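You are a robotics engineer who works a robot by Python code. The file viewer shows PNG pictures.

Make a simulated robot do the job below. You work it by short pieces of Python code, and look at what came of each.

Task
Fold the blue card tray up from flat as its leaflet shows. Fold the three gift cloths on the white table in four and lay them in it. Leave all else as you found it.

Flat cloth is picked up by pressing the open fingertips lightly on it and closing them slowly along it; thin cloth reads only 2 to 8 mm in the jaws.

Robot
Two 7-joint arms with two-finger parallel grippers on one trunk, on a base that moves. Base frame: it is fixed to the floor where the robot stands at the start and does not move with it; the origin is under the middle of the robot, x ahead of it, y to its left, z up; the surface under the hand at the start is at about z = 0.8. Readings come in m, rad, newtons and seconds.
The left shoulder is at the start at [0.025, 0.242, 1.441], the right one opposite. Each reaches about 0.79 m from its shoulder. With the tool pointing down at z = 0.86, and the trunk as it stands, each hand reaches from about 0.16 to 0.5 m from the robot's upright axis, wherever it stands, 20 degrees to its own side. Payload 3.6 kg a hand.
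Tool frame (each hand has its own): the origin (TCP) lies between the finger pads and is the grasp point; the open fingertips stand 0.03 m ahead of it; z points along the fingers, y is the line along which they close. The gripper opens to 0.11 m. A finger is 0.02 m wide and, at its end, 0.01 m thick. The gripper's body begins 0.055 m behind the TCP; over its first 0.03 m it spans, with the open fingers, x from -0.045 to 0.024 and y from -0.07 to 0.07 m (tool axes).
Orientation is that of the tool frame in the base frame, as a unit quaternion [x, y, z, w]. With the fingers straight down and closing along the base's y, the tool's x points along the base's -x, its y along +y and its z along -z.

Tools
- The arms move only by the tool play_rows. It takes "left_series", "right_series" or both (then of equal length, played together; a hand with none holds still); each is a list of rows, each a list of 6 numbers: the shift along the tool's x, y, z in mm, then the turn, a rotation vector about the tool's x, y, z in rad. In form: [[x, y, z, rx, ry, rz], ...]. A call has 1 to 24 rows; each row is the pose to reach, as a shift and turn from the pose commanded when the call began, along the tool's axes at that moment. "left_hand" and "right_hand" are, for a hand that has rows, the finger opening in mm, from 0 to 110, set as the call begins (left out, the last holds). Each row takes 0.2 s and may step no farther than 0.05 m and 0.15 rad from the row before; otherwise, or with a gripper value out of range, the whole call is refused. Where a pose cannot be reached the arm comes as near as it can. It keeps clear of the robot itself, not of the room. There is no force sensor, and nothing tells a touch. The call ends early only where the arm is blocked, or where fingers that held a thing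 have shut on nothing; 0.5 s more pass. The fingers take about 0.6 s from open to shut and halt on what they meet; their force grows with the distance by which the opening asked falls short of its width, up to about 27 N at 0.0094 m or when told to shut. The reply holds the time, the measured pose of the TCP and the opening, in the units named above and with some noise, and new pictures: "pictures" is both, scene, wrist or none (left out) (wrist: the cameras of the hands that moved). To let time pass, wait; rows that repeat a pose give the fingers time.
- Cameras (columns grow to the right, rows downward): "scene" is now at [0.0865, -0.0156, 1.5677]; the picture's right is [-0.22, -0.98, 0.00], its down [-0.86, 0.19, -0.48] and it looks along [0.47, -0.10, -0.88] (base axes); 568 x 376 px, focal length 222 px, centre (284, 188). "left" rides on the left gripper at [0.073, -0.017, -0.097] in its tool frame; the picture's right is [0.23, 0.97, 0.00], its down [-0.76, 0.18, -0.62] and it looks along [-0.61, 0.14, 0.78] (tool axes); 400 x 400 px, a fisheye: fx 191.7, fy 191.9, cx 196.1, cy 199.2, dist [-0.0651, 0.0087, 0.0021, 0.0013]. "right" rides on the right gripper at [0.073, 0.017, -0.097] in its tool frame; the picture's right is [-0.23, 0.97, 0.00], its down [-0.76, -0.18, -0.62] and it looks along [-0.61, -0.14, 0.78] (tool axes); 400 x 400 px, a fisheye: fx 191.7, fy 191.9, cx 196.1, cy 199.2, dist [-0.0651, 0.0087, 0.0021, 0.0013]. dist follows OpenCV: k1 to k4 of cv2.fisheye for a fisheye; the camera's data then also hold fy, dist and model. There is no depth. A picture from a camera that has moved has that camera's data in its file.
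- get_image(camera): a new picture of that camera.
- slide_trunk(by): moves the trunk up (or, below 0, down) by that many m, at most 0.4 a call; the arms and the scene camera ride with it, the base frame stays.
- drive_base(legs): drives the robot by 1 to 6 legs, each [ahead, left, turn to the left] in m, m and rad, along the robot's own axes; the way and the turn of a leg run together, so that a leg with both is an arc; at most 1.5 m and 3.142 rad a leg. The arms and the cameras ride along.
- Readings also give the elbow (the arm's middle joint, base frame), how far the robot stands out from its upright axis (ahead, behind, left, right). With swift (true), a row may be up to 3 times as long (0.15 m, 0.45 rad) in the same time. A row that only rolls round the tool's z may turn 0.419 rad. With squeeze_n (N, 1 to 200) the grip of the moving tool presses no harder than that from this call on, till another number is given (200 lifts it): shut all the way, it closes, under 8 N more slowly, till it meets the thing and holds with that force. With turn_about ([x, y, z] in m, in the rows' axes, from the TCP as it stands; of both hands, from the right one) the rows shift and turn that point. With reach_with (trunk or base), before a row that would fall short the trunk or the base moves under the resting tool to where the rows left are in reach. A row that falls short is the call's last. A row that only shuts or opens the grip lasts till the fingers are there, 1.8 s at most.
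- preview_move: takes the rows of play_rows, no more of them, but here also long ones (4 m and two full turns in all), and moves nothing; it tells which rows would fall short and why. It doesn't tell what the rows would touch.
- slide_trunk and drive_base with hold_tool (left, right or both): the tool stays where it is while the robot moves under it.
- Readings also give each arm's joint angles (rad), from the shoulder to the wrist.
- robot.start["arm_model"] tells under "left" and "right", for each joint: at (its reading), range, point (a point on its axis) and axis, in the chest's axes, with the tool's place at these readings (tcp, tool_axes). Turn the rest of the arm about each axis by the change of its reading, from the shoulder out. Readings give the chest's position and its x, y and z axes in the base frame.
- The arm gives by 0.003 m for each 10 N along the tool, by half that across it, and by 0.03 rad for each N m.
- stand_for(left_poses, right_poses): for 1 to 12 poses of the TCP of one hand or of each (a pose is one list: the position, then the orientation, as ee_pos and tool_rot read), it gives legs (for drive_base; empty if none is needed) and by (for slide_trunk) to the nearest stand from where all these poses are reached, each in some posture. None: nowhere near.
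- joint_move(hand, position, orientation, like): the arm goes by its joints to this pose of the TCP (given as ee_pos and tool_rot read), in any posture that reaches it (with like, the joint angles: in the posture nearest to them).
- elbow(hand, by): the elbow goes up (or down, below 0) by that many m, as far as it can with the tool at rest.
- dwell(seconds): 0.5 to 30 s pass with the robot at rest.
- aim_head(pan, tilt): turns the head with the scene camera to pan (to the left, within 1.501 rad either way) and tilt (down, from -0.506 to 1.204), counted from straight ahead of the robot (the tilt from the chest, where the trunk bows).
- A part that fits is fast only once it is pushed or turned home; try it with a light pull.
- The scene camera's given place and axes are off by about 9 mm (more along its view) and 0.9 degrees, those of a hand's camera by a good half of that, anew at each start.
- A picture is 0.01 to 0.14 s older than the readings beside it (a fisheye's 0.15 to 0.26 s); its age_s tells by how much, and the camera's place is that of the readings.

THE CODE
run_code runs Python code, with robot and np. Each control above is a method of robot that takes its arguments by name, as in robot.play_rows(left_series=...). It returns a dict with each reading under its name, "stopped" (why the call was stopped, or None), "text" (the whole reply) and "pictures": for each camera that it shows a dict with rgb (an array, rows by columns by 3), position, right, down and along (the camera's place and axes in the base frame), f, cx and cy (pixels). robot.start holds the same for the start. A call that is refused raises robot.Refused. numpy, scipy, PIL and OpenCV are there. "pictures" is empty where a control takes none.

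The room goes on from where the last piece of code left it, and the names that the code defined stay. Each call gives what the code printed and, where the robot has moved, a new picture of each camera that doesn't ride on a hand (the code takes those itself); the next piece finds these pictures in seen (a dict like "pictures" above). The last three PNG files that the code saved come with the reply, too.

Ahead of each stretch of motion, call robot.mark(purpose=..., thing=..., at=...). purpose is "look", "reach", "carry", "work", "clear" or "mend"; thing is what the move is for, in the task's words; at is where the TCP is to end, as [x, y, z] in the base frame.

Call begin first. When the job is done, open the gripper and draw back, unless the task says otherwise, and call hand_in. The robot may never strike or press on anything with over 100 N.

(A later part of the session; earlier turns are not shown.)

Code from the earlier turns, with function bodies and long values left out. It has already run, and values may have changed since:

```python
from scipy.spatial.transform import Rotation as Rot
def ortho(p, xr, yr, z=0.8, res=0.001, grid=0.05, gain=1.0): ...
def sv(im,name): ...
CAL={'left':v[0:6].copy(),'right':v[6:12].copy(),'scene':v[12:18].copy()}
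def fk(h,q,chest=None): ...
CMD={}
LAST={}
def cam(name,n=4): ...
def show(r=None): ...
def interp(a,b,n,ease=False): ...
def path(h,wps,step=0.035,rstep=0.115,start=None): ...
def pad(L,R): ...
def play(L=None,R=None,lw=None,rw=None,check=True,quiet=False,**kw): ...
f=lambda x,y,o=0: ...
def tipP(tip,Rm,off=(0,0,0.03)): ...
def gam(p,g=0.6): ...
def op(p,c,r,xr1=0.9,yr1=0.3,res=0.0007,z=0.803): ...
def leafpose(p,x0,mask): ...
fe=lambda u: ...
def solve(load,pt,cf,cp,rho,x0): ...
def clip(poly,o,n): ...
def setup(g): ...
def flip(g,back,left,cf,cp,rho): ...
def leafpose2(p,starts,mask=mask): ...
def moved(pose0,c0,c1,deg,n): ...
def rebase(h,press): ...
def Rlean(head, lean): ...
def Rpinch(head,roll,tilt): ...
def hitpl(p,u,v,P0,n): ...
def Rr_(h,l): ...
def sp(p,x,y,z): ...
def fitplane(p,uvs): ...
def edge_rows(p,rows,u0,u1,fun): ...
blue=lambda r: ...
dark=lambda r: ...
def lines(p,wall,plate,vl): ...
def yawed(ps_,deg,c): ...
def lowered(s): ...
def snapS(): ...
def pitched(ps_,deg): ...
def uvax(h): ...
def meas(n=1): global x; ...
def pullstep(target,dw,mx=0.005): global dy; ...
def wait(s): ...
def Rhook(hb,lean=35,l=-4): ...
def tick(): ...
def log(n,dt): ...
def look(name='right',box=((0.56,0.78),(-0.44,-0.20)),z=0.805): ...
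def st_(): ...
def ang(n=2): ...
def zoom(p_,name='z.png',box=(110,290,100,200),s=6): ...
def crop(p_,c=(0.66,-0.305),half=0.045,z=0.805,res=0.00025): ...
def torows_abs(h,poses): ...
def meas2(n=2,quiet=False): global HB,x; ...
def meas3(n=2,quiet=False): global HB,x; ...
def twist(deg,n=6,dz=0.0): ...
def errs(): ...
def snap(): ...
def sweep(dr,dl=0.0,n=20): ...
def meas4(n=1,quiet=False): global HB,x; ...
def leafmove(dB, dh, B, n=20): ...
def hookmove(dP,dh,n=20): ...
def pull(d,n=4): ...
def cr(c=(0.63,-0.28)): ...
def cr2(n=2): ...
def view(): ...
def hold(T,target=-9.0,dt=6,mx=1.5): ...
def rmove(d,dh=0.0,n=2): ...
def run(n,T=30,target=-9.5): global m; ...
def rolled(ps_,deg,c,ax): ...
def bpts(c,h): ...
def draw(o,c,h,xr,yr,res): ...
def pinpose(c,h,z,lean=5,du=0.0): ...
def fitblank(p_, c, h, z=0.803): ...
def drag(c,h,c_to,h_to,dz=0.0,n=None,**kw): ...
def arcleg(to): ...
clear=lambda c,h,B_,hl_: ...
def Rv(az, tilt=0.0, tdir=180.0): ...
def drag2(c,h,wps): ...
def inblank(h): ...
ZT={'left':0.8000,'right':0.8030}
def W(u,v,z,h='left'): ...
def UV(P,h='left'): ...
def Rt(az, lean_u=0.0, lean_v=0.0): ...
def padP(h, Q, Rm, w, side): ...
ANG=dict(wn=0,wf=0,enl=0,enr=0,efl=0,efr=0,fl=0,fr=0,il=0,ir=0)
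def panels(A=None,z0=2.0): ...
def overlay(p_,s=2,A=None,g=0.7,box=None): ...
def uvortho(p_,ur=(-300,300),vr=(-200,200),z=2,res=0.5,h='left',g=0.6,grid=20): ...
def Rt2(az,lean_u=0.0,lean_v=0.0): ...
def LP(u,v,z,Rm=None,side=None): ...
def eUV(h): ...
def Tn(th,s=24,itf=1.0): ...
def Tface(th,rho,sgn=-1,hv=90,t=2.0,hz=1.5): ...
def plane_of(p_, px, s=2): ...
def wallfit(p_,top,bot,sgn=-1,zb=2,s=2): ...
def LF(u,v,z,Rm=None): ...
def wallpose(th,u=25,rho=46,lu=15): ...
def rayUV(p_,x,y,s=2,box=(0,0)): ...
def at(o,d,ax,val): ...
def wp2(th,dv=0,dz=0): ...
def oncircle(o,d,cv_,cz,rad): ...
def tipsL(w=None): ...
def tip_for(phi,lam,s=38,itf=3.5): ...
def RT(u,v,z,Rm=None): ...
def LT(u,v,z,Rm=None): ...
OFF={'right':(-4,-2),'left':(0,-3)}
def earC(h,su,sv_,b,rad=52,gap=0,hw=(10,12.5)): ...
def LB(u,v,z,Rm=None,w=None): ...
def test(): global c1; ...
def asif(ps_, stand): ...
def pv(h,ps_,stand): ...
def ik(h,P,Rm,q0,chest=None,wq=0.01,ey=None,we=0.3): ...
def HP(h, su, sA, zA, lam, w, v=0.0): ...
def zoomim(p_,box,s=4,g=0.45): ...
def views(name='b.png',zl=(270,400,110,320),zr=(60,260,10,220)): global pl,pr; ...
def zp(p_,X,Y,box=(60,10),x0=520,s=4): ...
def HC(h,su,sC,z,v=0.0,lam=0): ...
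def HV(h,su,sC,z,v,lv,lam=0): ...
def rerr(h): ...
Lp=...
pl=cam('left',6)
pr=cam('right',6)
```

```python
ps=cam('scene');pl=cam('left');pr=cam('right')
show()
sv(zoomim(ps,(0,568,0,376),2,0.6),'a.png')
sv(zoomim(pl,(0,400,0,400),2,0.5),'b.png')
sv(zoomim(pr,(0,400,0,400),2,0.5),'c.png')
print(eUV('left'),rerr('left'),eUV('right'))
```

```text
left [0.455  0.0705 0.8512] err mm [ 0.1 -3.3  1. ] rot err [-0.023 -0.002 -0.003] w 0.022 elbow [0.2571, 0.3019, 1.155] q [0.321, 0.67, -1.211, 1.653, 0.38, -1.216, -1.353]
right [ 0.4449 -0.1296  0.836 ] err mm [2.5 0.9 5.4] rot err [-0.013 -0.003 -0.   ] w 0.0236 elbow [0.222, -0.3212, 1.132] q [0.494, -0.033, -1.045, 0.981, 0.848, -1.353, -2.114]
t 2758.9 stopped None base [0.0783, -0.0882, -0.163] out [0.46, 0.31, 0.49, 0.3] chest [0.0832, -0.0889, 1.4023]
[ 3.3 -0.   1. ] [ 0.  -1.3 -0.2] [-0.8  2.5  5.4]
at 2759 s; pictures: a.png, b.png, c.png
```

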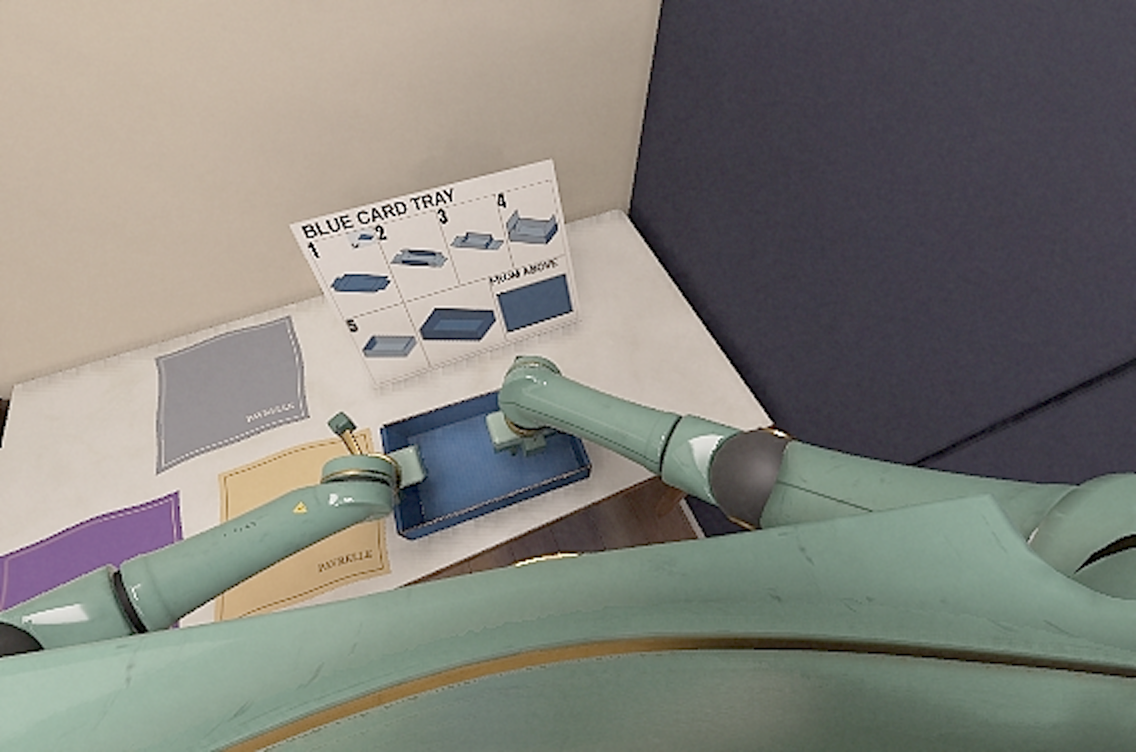

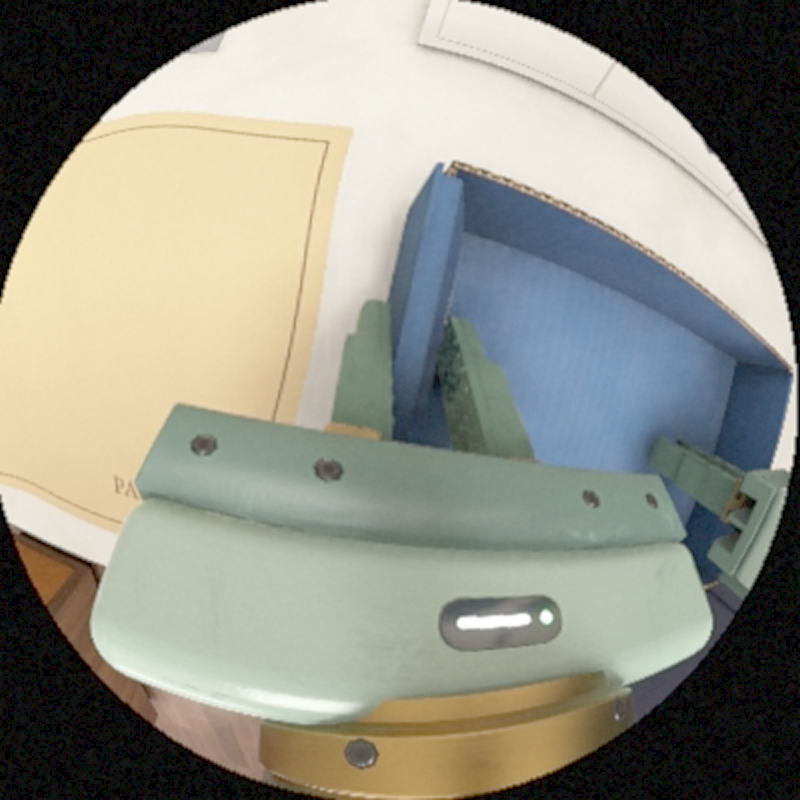

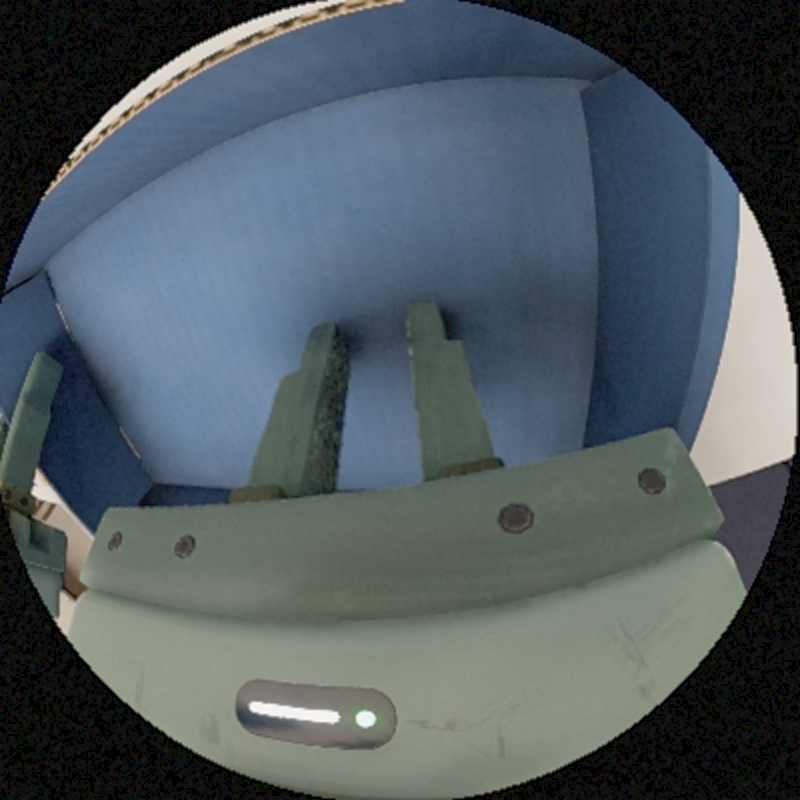

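```python
P,Rm=HV('left',-1,2.0,23.5,42,-27,5)
robot.mark(purpose='work',thing='left inner wall of the blue card tray',at=P.tolist())
play(L=path('left',[(P,Rm,4)]),lw=0,squeeze_n=200,quiet=True)
print(eUV('left'),rerr('left'),LAST['left_width'],eUV('right'))
pl=cam('left');pr=cam('right')
sv(zoomim(pl,(130,330,50,250),4,0.5),'b.png')
sv(zoomim(pr,(0,160,100,290),5,0.45),'c.png')
```

```text
[1.1 0.1 1.4] [ 0.1 -0.4  0.3] 0.0144 [-0.9  2.5  5.4]
at 2760 s; pictures: scene, b.png, c.png
```

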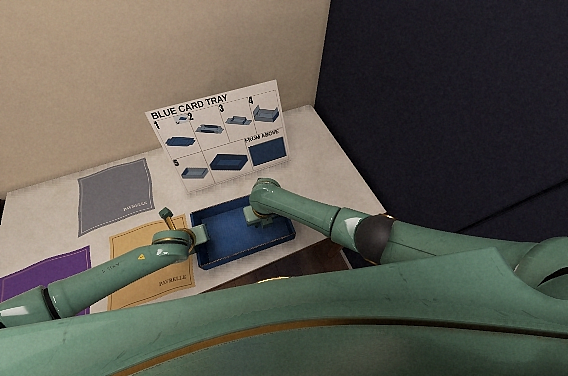

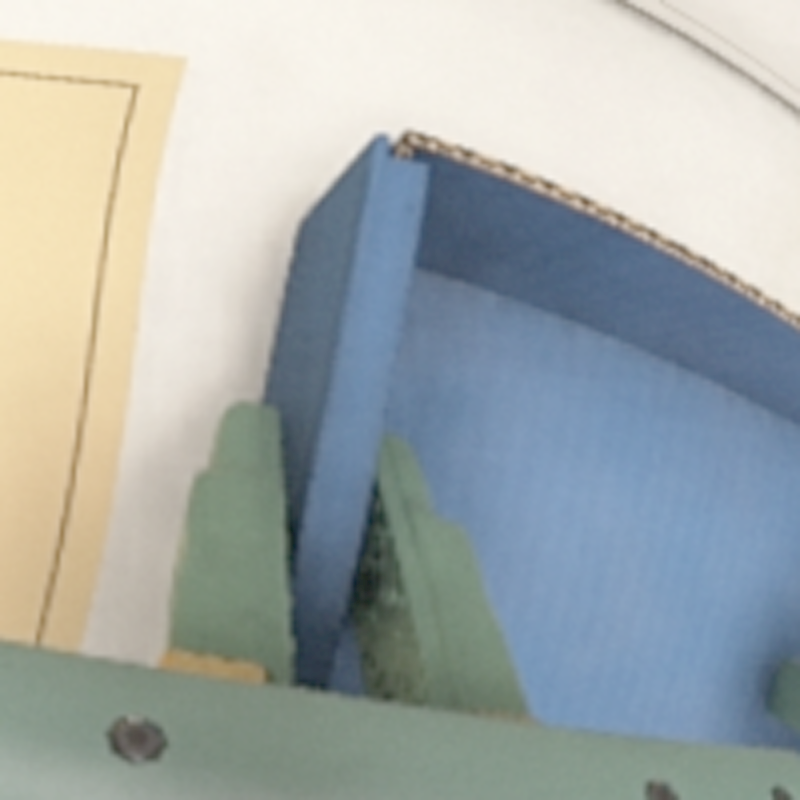

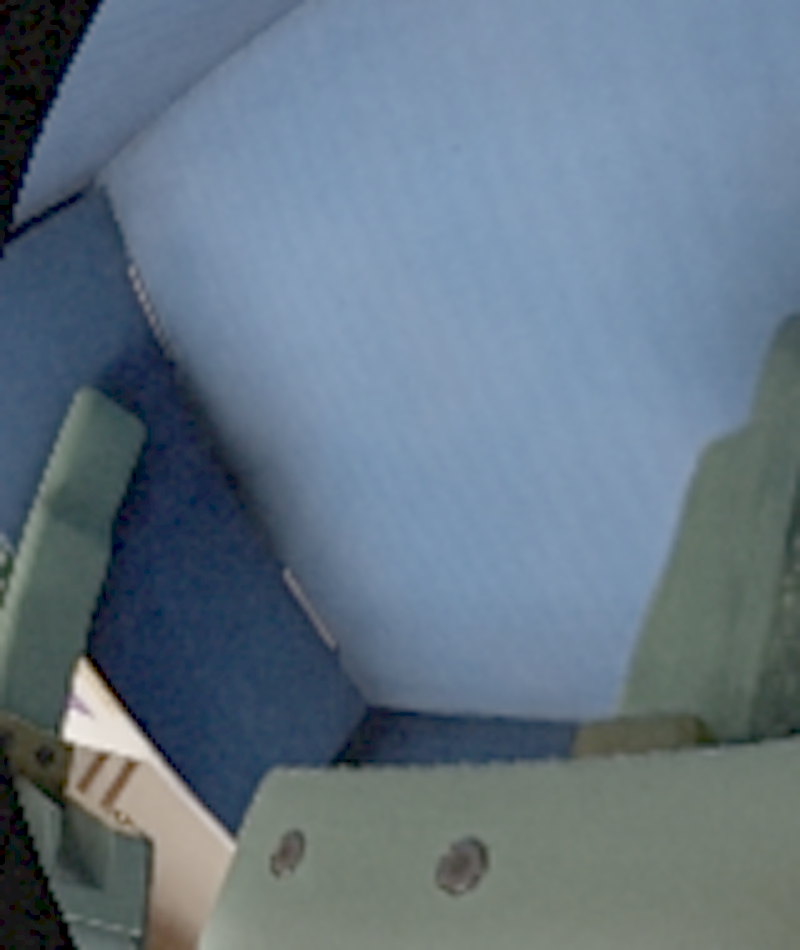

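```python
P,Rm=HV('left',-1,2.0,10.5,42,-27,4)
robot.mark(purpose='work',thing='left inner wall of the blue card tray',at=P.tolist())
play(L=path('left',[CMD['left']+(1,),(P,Rm,3)]),lw=26,quiet=True)
print(eUV('left'),rerr('left'),LAST['left_width'],eUV('right'))
P,Rm=HV('left',-1,1.5,10.5,42,-27,4)
play(L=path('left',[(P,Rm,3)]),lw=0,squeeze_n=200,quiet=True)
print(eUV('left'),rerr('left'),LAST['left_width'],eUV('right'))
pl=cam('left');pr=cam('right')
sv(zoomim(pl,(130,330,50,250),4,0.5),'b.png')
sv(zoomim(pr,(0,160,100,290),5,0.45),'c.png')
```

```text
[-0.6  0.2 -0.1] [ 0.1 -0.3 -0. ] 0.0263 [-1.   2.5  5.3]
[-0.5 -0.3  0.3] [0.3 1.1 0.5] 0.0106 [-2.   2.2  5.4]
at 2763 s; pictures: scene, b.png, c.png
```

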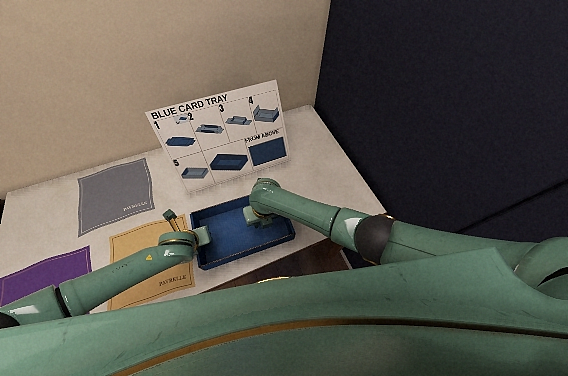

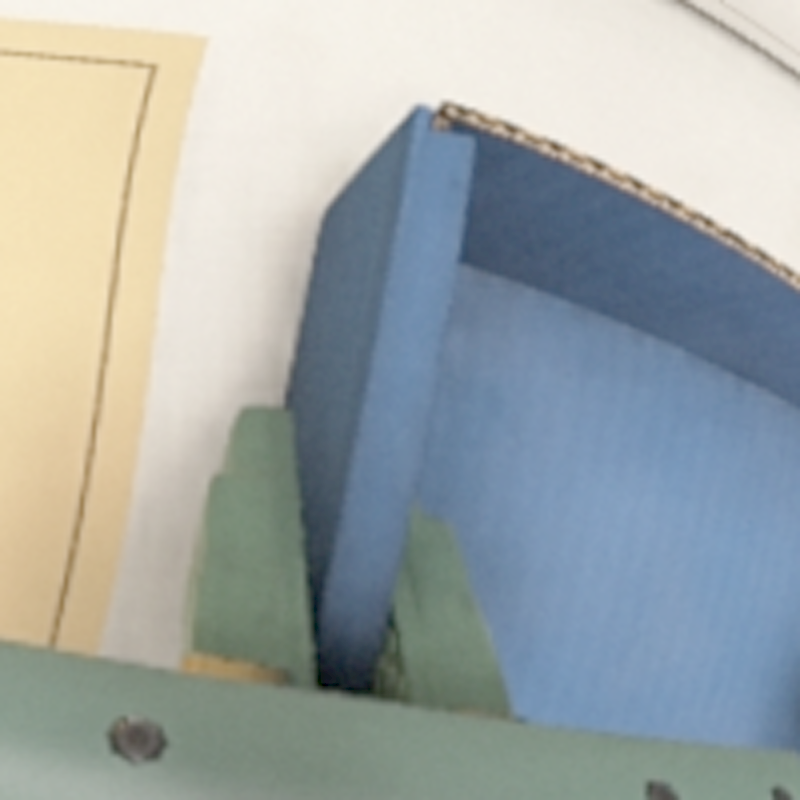

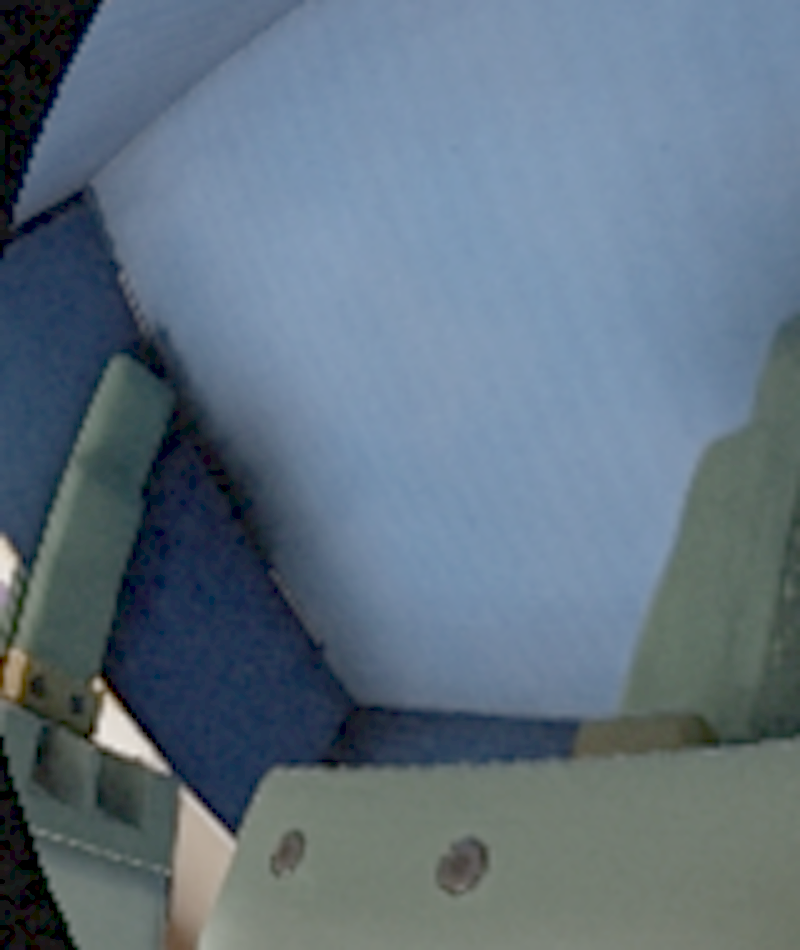

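```python
P,Rm=HV('left',-1,2.0,10.0,42,-37,1.5)
robot.mark(purpose='work',thing='left inner wall of the blue card tray',at=P.tolist())
play(L=path('left',[(P,Rm,4)]),lw=0,squeeze_n=8,quiet=True)
print(eUV('left'),rerr('left'),LAST['left_width'],eUV('right'))
pl=cam('left');pr=cam('right')
sv(zoomim(pl,(130,330,50,250),4,0.5),'b.png')
sv(zoomim(pr,(0,160,100,290),5,0.45),'c.png')
```

```text
[-2.   2.5  5. ] [-3.7 -0.1 -0. ] 0.0108 [-2.   1.9  5.5]
at 2764 s; pictures: scene, b.png, c.png
```

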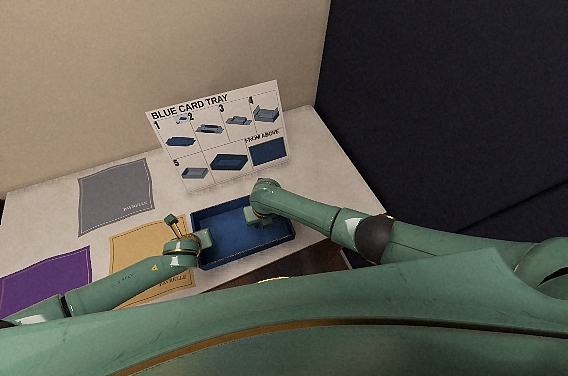

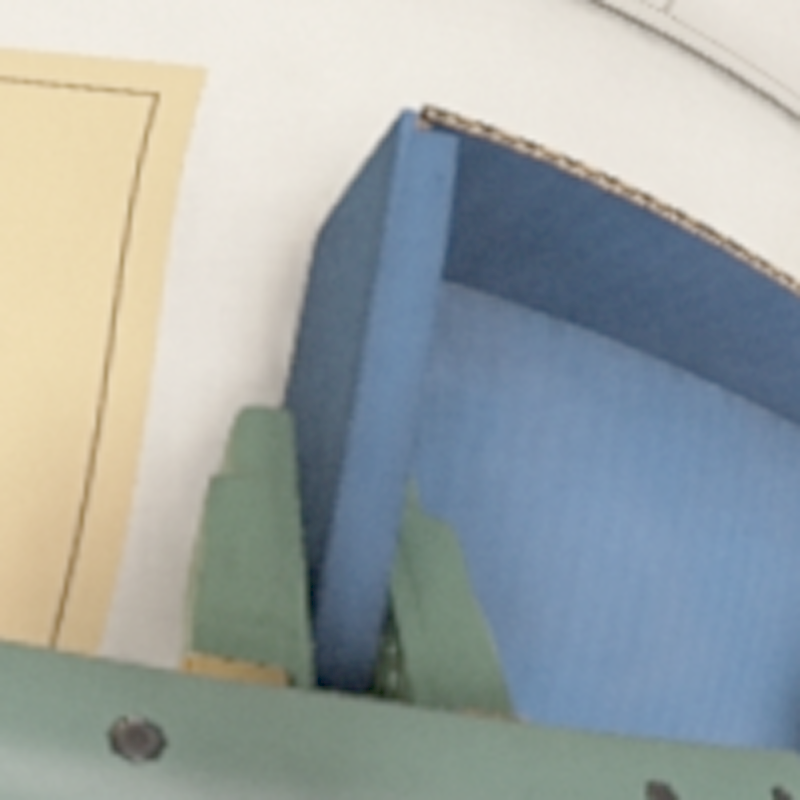

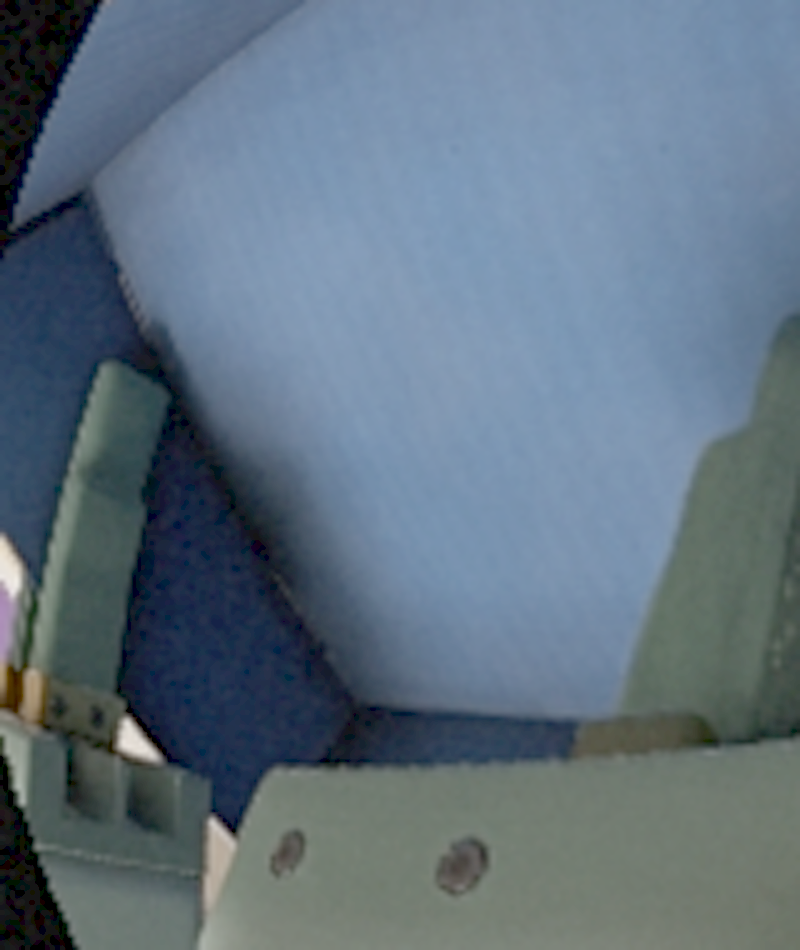

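```python
P,Rm=HV('left',-1,-0.5,11.0,42,-28,7)
robot.mark(purpose='work',thing='left inner wall of the blue card tray',at=P.tolist())
play(L=path('left',[(P,Rm,4)]),lw=0,squeeze_n=200,quiet=True)
print(eUV('left'),rerr('left'),LAST['left_width'],eUV('right'))
pl=cam('left');pr=cam('right')
sv(zoomim(pl,(130,330,50,250),4,0.5),'b.png')
sv(zoomim(pr,(0,160,100,290),5,0.45),'c.png')
```

```text
[ 1.9 -0.4  2.1] [1.7 2.5 1.5] 0.0116 [-2.4  1.3  5.5]
at 2766 s; pictures: scene, b.png, c.png
```

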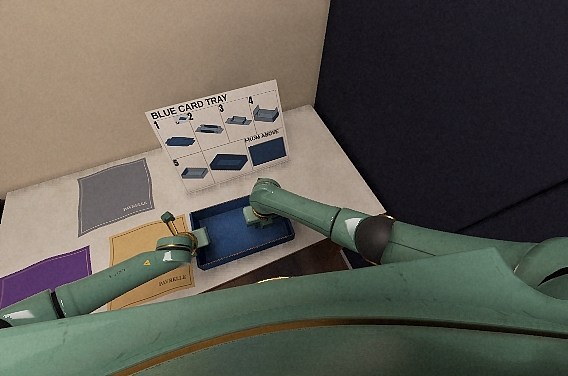

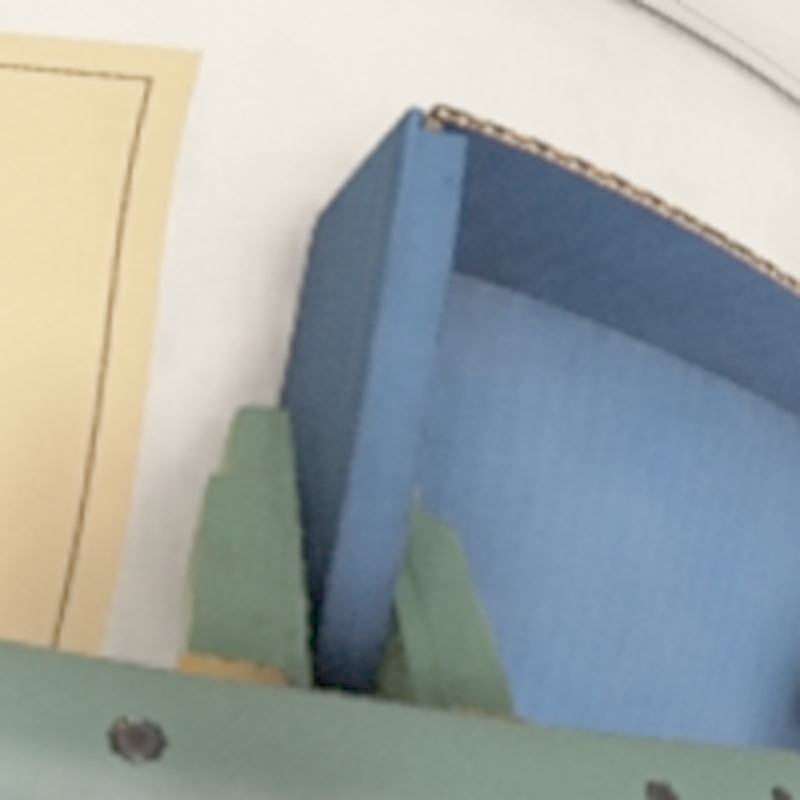

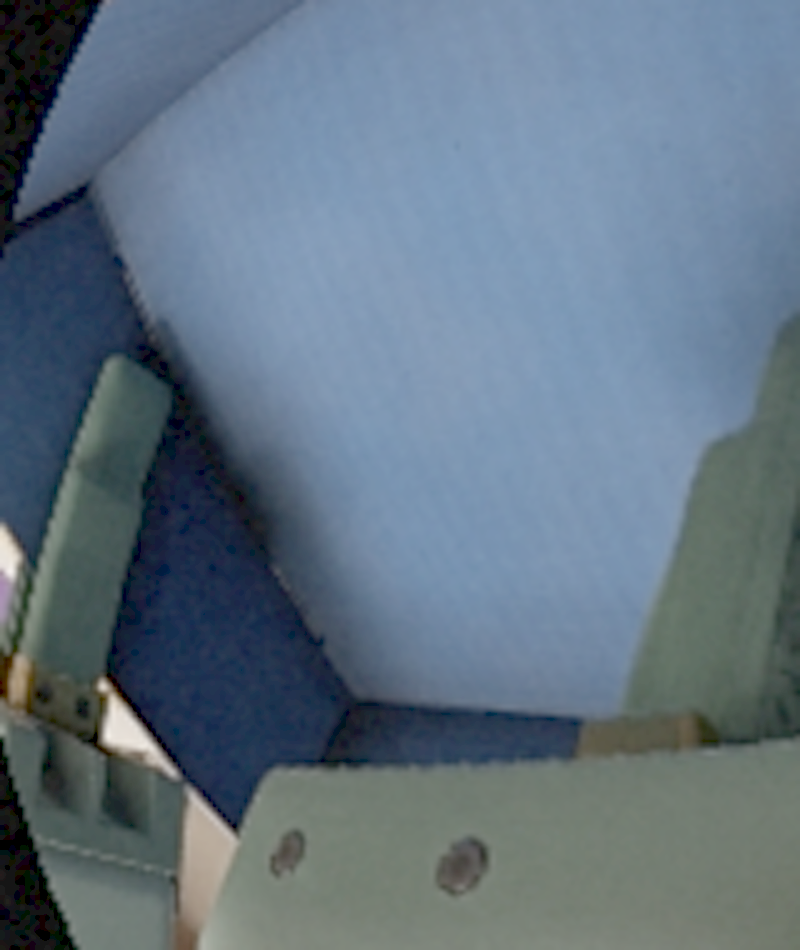

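```python
P,Rm=HV('left',-1,0.3,10.5,42,-30,1.0)
robot.mark(purpose='work',thing='left inner wall of the blue card tray',at=P.tolist())
play(L=path('left',[(P,Rm,3)]),lw=0,squeeze_n=200,quiet=True)
print(eUV('left'),rerr('left'),LAST['left_width'],eUV('right'))
pl=cam('left');pr=cam('right',8)
sv(zoomim(pl,(130,330,50,250),4,0.5),'b.png')
sv(zoomim(pr,(0,100,125,255),8,0.4),'c.png')
```

```text
[-1.9  0.6  2.7] [-0.3  0.2 -0.2] 0.0089 [-2.7  1.4  5.4]
at 2767 s; pictures: scene, b.png, c.png
```

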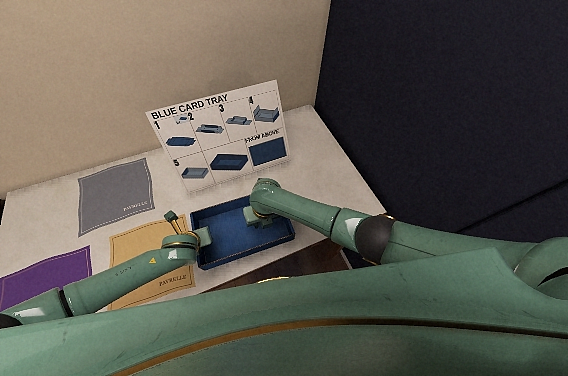

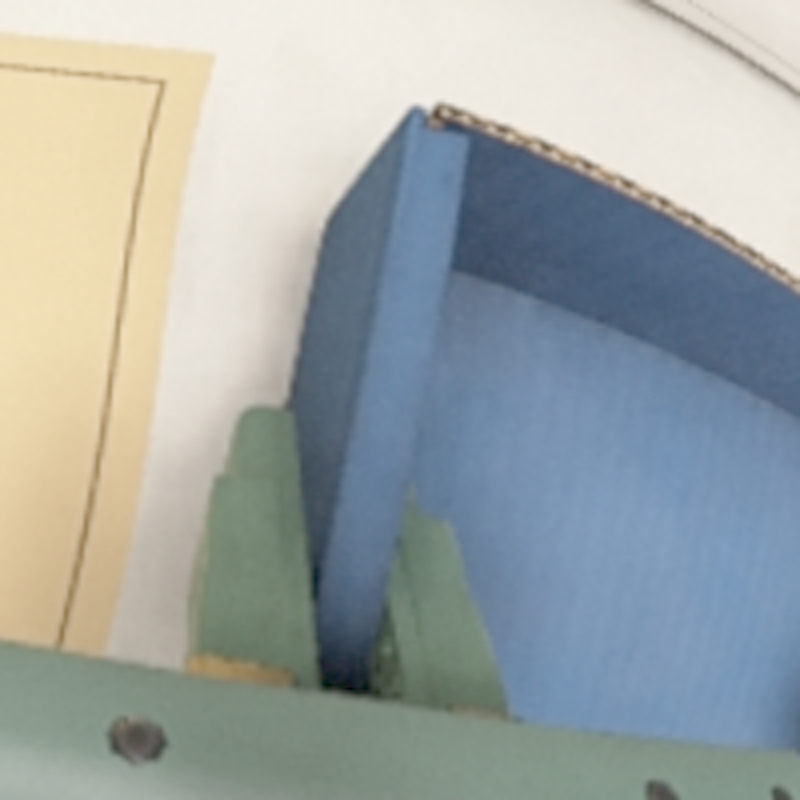

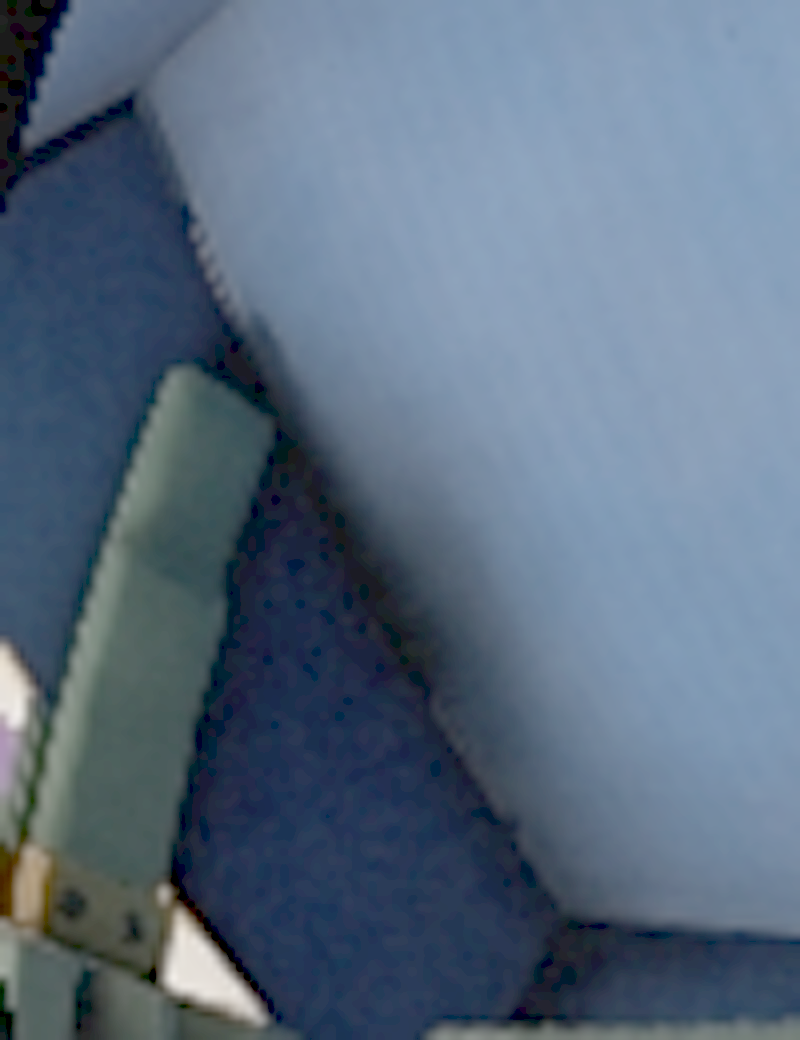

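```python
P,Rm=HV('left',-1,-1.3,10.0,42,-40,1.0)
robot.mark(purpose='work',thing='left inner wall of the blue card tray',at=P.tolist())
play(L=path('left',[(P,Rm,5)]),lw=0,squeeze_n=10,quiet=True)
print(eUV('left'),rerr('left'),LAST['left_width'],eUV('right'))
pl=cam('left');pr=cam('right',8)
sv(zoomim(pl,(130,330,50,250),4,0.5),'b.png')
sv(zoomim(pr,(0,100,125,255),8,0.4),'c.png')
```

```text
[-0.   5.5  8.4] [-3.9  0.6  0.1] 0.0097 [-2.5  1.2  5.4]
at 2768 s; pictures: scene, b.png, c.png
```

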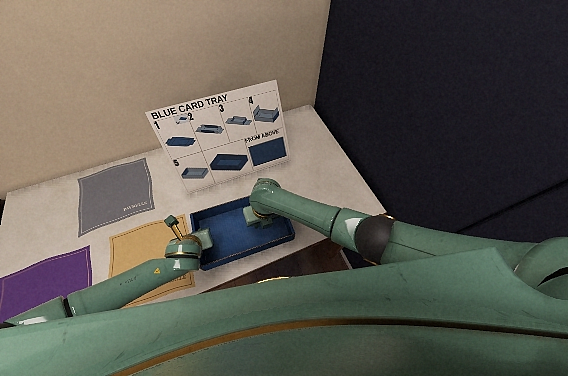

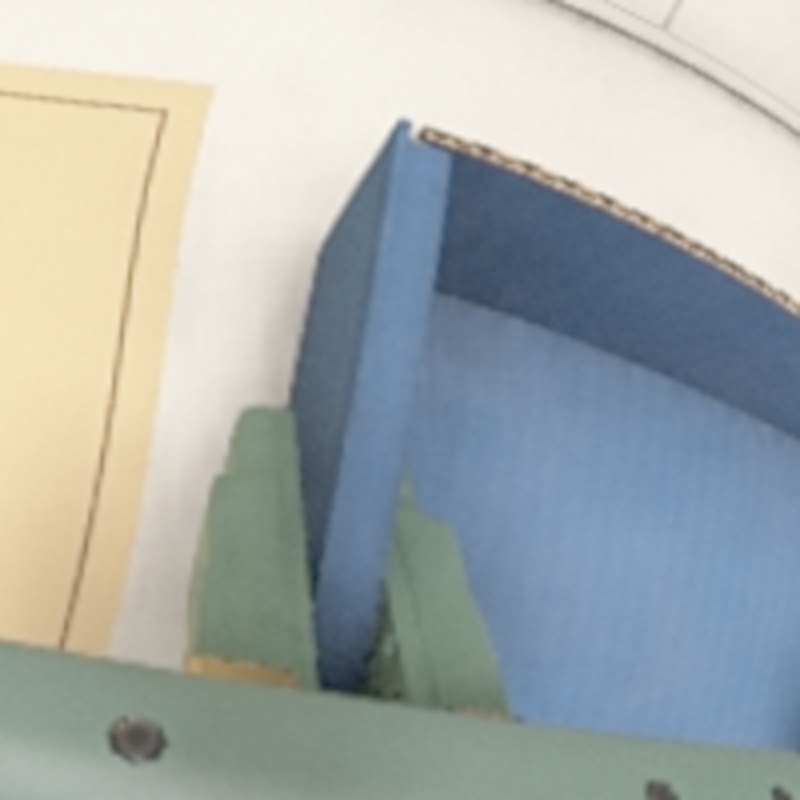

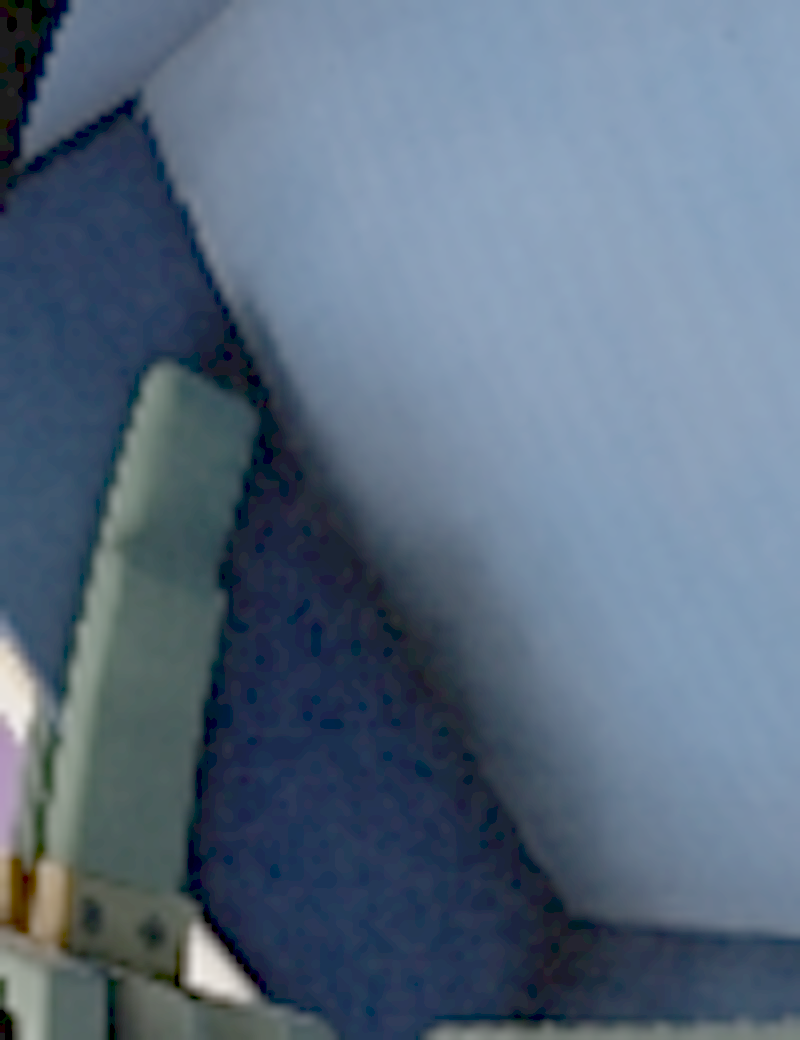

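```python
P,Rm=HV('left',-1,-1.3,22,42,-27,1.0)
robot.mark(purpose='clear',thing='left inner wall of the blue card tray',at=P.tolist())
play(L=path('left',[CMD['left']+(2,),HV('left',-1,-1.3,17,42,-34,1.0)+(2,),(P,Rm,2)]),lw=22,quiet=True)
print(eUV('left'),rerr('left'),LAST['left_width'],eUV('right'))
pl=cam('left');pr=cam('right',8)
sv(zoomim(pl,(130,330,50,250),4,0.5),'b.png')
sv(zoomim(pr,(0,100,125,255),8,0.4),'c.png')
```

```text
[-0.3 -0.2  0.2] [-0.1  0.2 -0. ] 0.0216 [-2.6  0.8  5.5]
at 2770 s; pictures: scene, b.png, c.png
```

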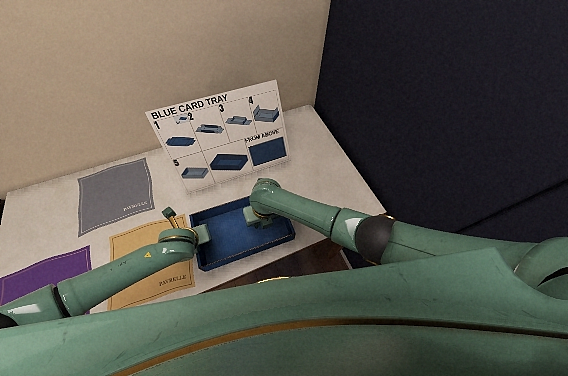

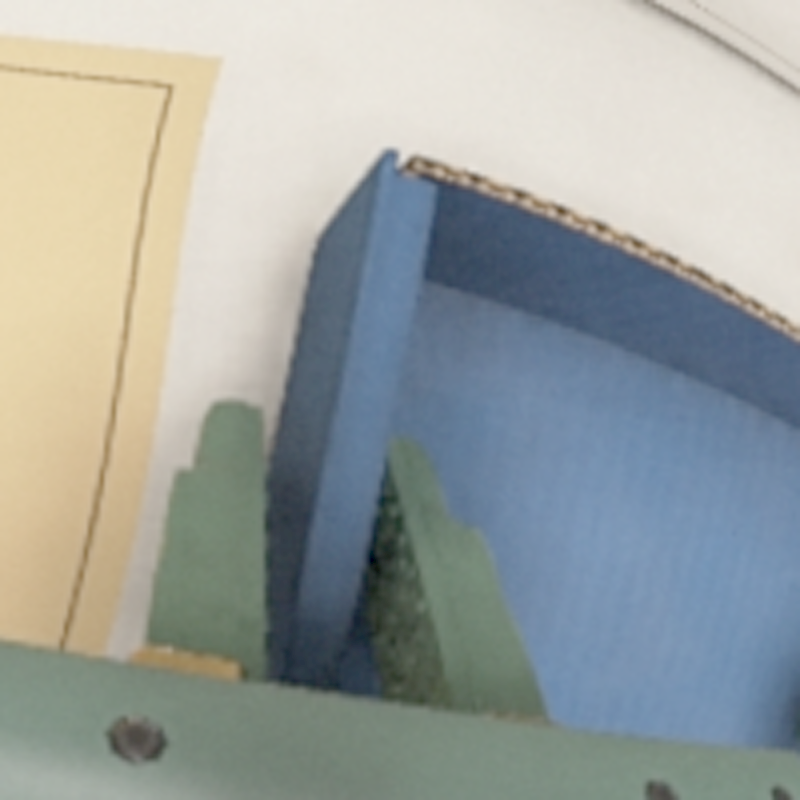

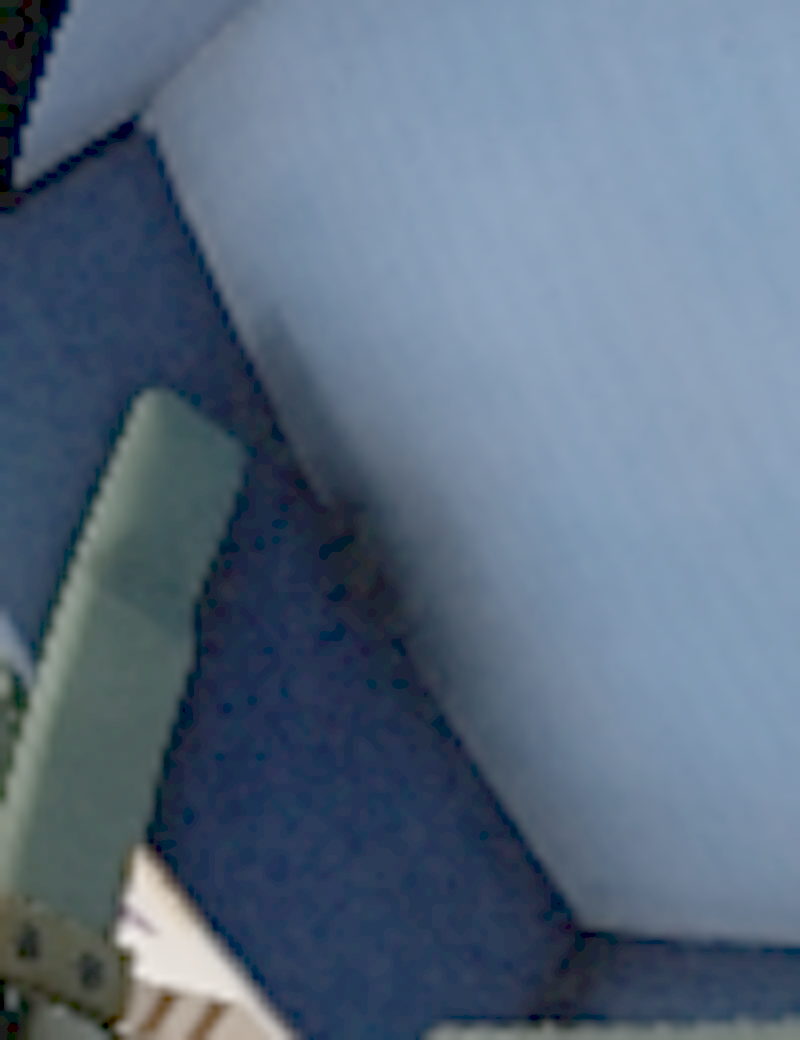

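```python
am=robot.start['arm_model']
for h in('left','right'):
    js=am[h]['joints'] if isinstance(am[h],dict) and 'joints' in am[h] else am[h]
    print(h,js)
print(CAL,ZT)
ps=cam('scene',6)
sv(ortho(ps,(0.2,0.95),(-0.3,0.8),0.802,0.001,0.05),'a.png')
```

```text
left {'at': [0.37385, -0.15533, -0.48764, 1.38946, 0.83758, -2.22687, 1.31249], 'range': [[-1.15192, 2.96706], [-0.40143, 2.56563], [-2.56563, 2.56563], [0.03491, 2.51327], [-2.86234, 2.86234], [-2.86234, 2.86234], [-3.00197, 3.00197]], 'point': [[0.0195, 0.1738, 0.0002], [0.0195, 0.2418, 0.0002], [0.0533, 0.2273, -0.0858], [0.1554, 0.18, -0.2753], [0.2397, 0.1335, -0.2836], [0.4057, 0.0389, -0.2409], [0.4063, 0.0386, -0.2959]], 'axis': [[0.0, -1.0, 0.0001], [0.9308, 0.0, 0.3655], [-0.3611, 0.1548, 0.9196], [-0.4861, -0.8728, -0.044], [-0.8479, 0.4832, -0.2181], [-0.8419, -0.2199, 0.4927], [-0.0101, 0.0047, 0.9999]], 'slides': [False, False, False, False, False, False, False], 'tcp': [0.4076, 0.038, -0.4309], 'tool_axes': [[-1.0, -0.0013, -0.0101], [-0.0012, 1.0, -0.0047], [0.0101, -0.0047, -0.9999]]}
right {'at': [0.27716, -0.09285, 0.27419, 1.45718, 2.28411, 2.08218, 2.17067], 'range': [[-1.15192, 2.96706], [-0.40143, 2.56563], [-2.56563, 2.56563], [0.03491, 2.51327], [-2.86234, 2.86234], [-2.86234, 2.86234], [-3.00197, 3.00197]], 'point': [[0.0195, -0.1736, 0.0003], [0.0195, -0.2416, 0.0003], [0.045, -0.2329, -0.0894], [0.1318, -0.2205, -0.2915], [0.2249, -0.2407, -0.3081], [0.4124, -0.2911, -0.2828], [0.4133, -0.2906, -0.3378]], 'axis': [[0.0, -1.0, 0.0001], [-0.9617, 0.0, -0.2739], [0.2728, 0.0927, -0.9576], [-0.2359, -0.9585, -0.16], [0.9576, -0.2573, 0.1294], [0.7208, 0.4947, -0.4855], [0.0152, 0.0077, -0.9999]], 'slides': [False, False, False, False, False, False, False], 'tcp': [0.4153, -0.2896, -0.4728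], 'tool_axes': [[-0.9999, -0.0029, -0.0152], [-0.003, 1.0, 0.0077], [0.0152, 0.0077, -0.9999]]}
{'left': array([-0.0097,  0.0032,  0.0007, -0.0145,  0.0089,  0.0014]), 'right': array([ 0.0047,  0.0018,  0.0129, -0.0009,  0.0113, -0.0046]), 'scene': array([-0.0019,  0.0037,  0.0077, -0.0037,  0.0122,  0.0043])} {'left': 0.8, 'right': 0.803}
at 2770 s; pictures: a.png
```

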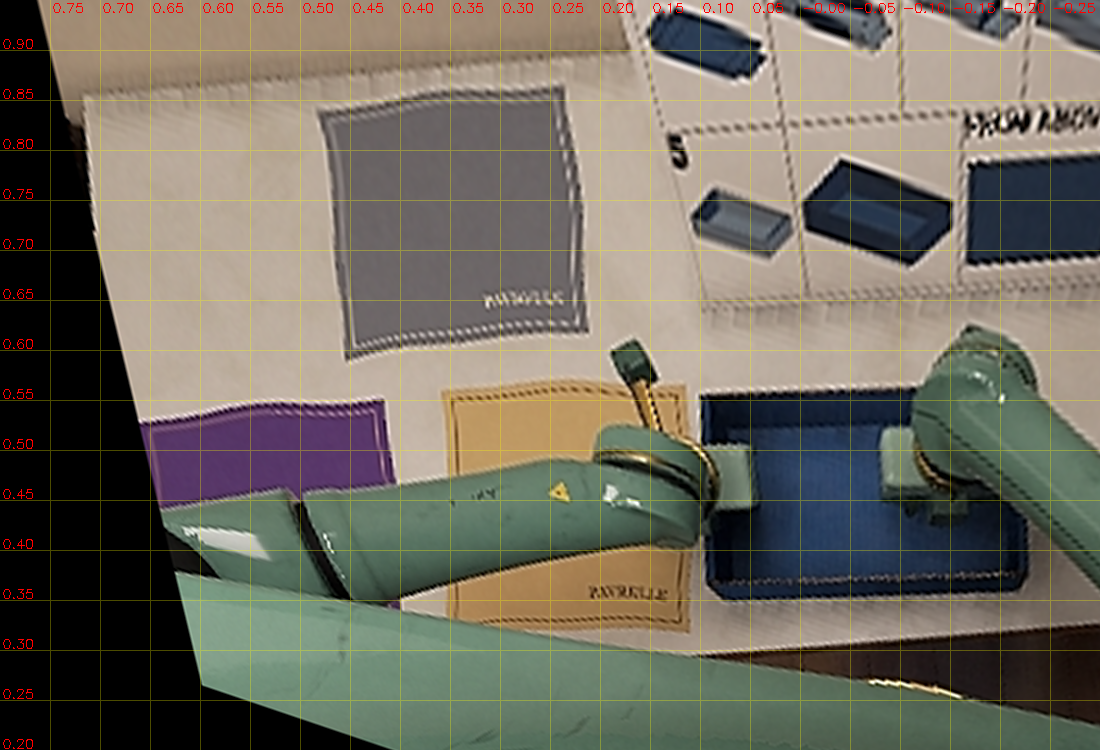

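```python
def chest_at(stand,z=1.40):
    c,s=np.cos(stand[2]),np.sin(stand[2]); A=np.array([[c,-s,0],[s,c,0],[0,0,1.0]])
    return np.array([stand[0],stand[1],z])+A@np.array([0.005,0,0]),A
qL=np.array(LAST['left_joint angles']); qR=np.array(LAST['right_joint angles'])
def chain(h,ps_,q0,stand,z=1.40,n=5,show_=True):
    ch=chest_at(stand,z); q=np.array(q0); P0,R0_,_,_=fk(h,q,ch); cur=(P0,R0_)
    for tgt in ps_:
        for p_ in interp(cur,tgt,n):
            q,e,er,pts=ik(h,p_[0],p_[1],q,chest=ch)
        cur=tgt
        if show_: print(h,np.round(tgt[0],3),'q',np.round(q,2),'e %.3f %.2f'%(e,er),'elb',np.round(pts[3],2))
    return q
S1=(0.07,0.225,0.03)
for azl,azr in((90,-90),(-90,90)):
    print(azl,azr)
    chain('left',[(np.array([0.44,0.34,0.93]),Rv(azl/2)),(np.array([0.44,0.34,0.83]),Rv(azl)),(np.array([0.53,0.34,0.96]),Rv(azl)),(np.array([0.38,0.34,0.83]),Rv(azl,25,180))],qL,S1)
    chain('right',[(np.array([0.44,0.128,0.93]),Rv(azr/2)),(np.array([0.44,0.128,0.83]),Rv(azr)),(np.array([0.53,0.128,0.96]),Rv(azr)),(np.array([0.38,0.128,0.83]),Rv(azr,25,180))],qR,S1)
def pq(P,Rm): return [float(x) for x in np.r_[P,Rot.from_matrix(Rm).as_quat()]]
print(robot.stand_for(left_poses=[pq([0.72,0.455,0.83],Rv(95))],right_poses=[pq([0.745,0.24,0.83],Rv(-85))])['text'])
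print(robot.stand_for(left_poses=[pq([0.41,0.65,0.83],Rv(95))],right_poses=[pq([0.43,0.43,0.83],Rv(-85))])['text'])
```

```text
90 -90
left [0.44 0.34 0.93] q [ 0.47  0.32 -0.96  1.56  1.2  -1.95 -0.87] e 0.000 0.00 elb [0.24 0.55 1.14]
left [0.44 0.34 0.83] q [ 0.39  0.17 -0.89  1.16  0.88 -1.56 -0.43] e 0.000 0.00 elb [0.22 0.5  1.12]
left [0.53 0.34 0.96] q [ 0.62  0.13 -0.75  1.23  1.15 -2.   -0.3 ] e 0.000 0.00 elb [0.28 0.49 1.16]
left [0.38 0.34 0.83] q [ 0.13  0.37 -1.06  1.55  0.25 -1.27 -0.11] e 0.000 0.00 elb [0.14 0.56 1.1 ]
right [0.44  0.128 0.93 ] q [ 0.25  0.13 -0.6   1.59  0.99 -2.13 -0.98] e 0.000 0.00 elb [ 0.2  -0.04  1.1 ]
right [0.44  0.128 0.83 ] q [ 0.23  0.03 -0.54  1.2   0.65 -1.66 -0.54] e 0.000 0.00 elb [ 0.2  -0.01  1.1 ]
right [0.53  0.128 0.96 ] q [ 0.46 -0.07 -0.36  1.28  0.84 -2.15 -0.43] e 0.000 0.00 elb [0.26 0.02 1.13]
right [0.38  0.128 0.83 ] q [-0.07  0.22 -0.76  1.56  0.11 -1.26 -0.31] e 0.000 0.00 elb [ 0.1  -0.06  1.09]
-90 90
left [0.44 0.34 0.93] q [ 0.76  0.43 -1.39  1.56  1.35 -1.67 -2.33] e 0.000 0.00 elb [0.29 0.58 1.19]
left [0.44 0.34 0.83] q [ 1.22  0.05 -2.56  1.23  1.46 -0.62 -2.99] e 0.002 0.08 elb [0.37 0.48 1.27]
left [0.53 0.34 0.96] q [ 1.39  0.24 -2.18  1.38  1.57 -1.07 -2.99] e 0.005 0.20 elb [0.39 0.53 1.33]
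left [0.38 0.34 0.83] q [ 1.06  0.18 -2.46  1.55  0.61 -1.13 -2.12] e 0.000 0.00 elb [0.35 0.51 1.23]
right [0.44  0.128 0.93 ] q [ 0.52  0.38 -1.05  1.59  1.24 -1.89 -2.34] e 0.000 0.00 elb [ 0.27 -0.1   1.15]
right [0.44  0.128 0.83 ] q [ 1.22  0.06 -2.56  1.24  1.51 -0.62 -2.99] e 0.001 0.05 elb [ 0.39 -0.01  1.27]
right [0.53  0.128 0.96 ] q [ 1.31  0.31 -2.03  1.39  1.57 -1.2  -2.99] e 0.004 0.16 elb [ 0.4  -0.08  1.31]
right [0.38  0.128 0.83 ] q [ 1.01  0.22 -2.38  1.56  0.63 -1.2  -2.12] e 0.000 0.00 elb [ 0.35 -0.06  1.22]
legs: [[0.075, 0.3, 0.0], [0.0, 0.0, 0.262]]
by: -0.2
legs: [[0.0, 0.45, 0.0]]
by: -0.2
at 2770 s; pictures: scene
```

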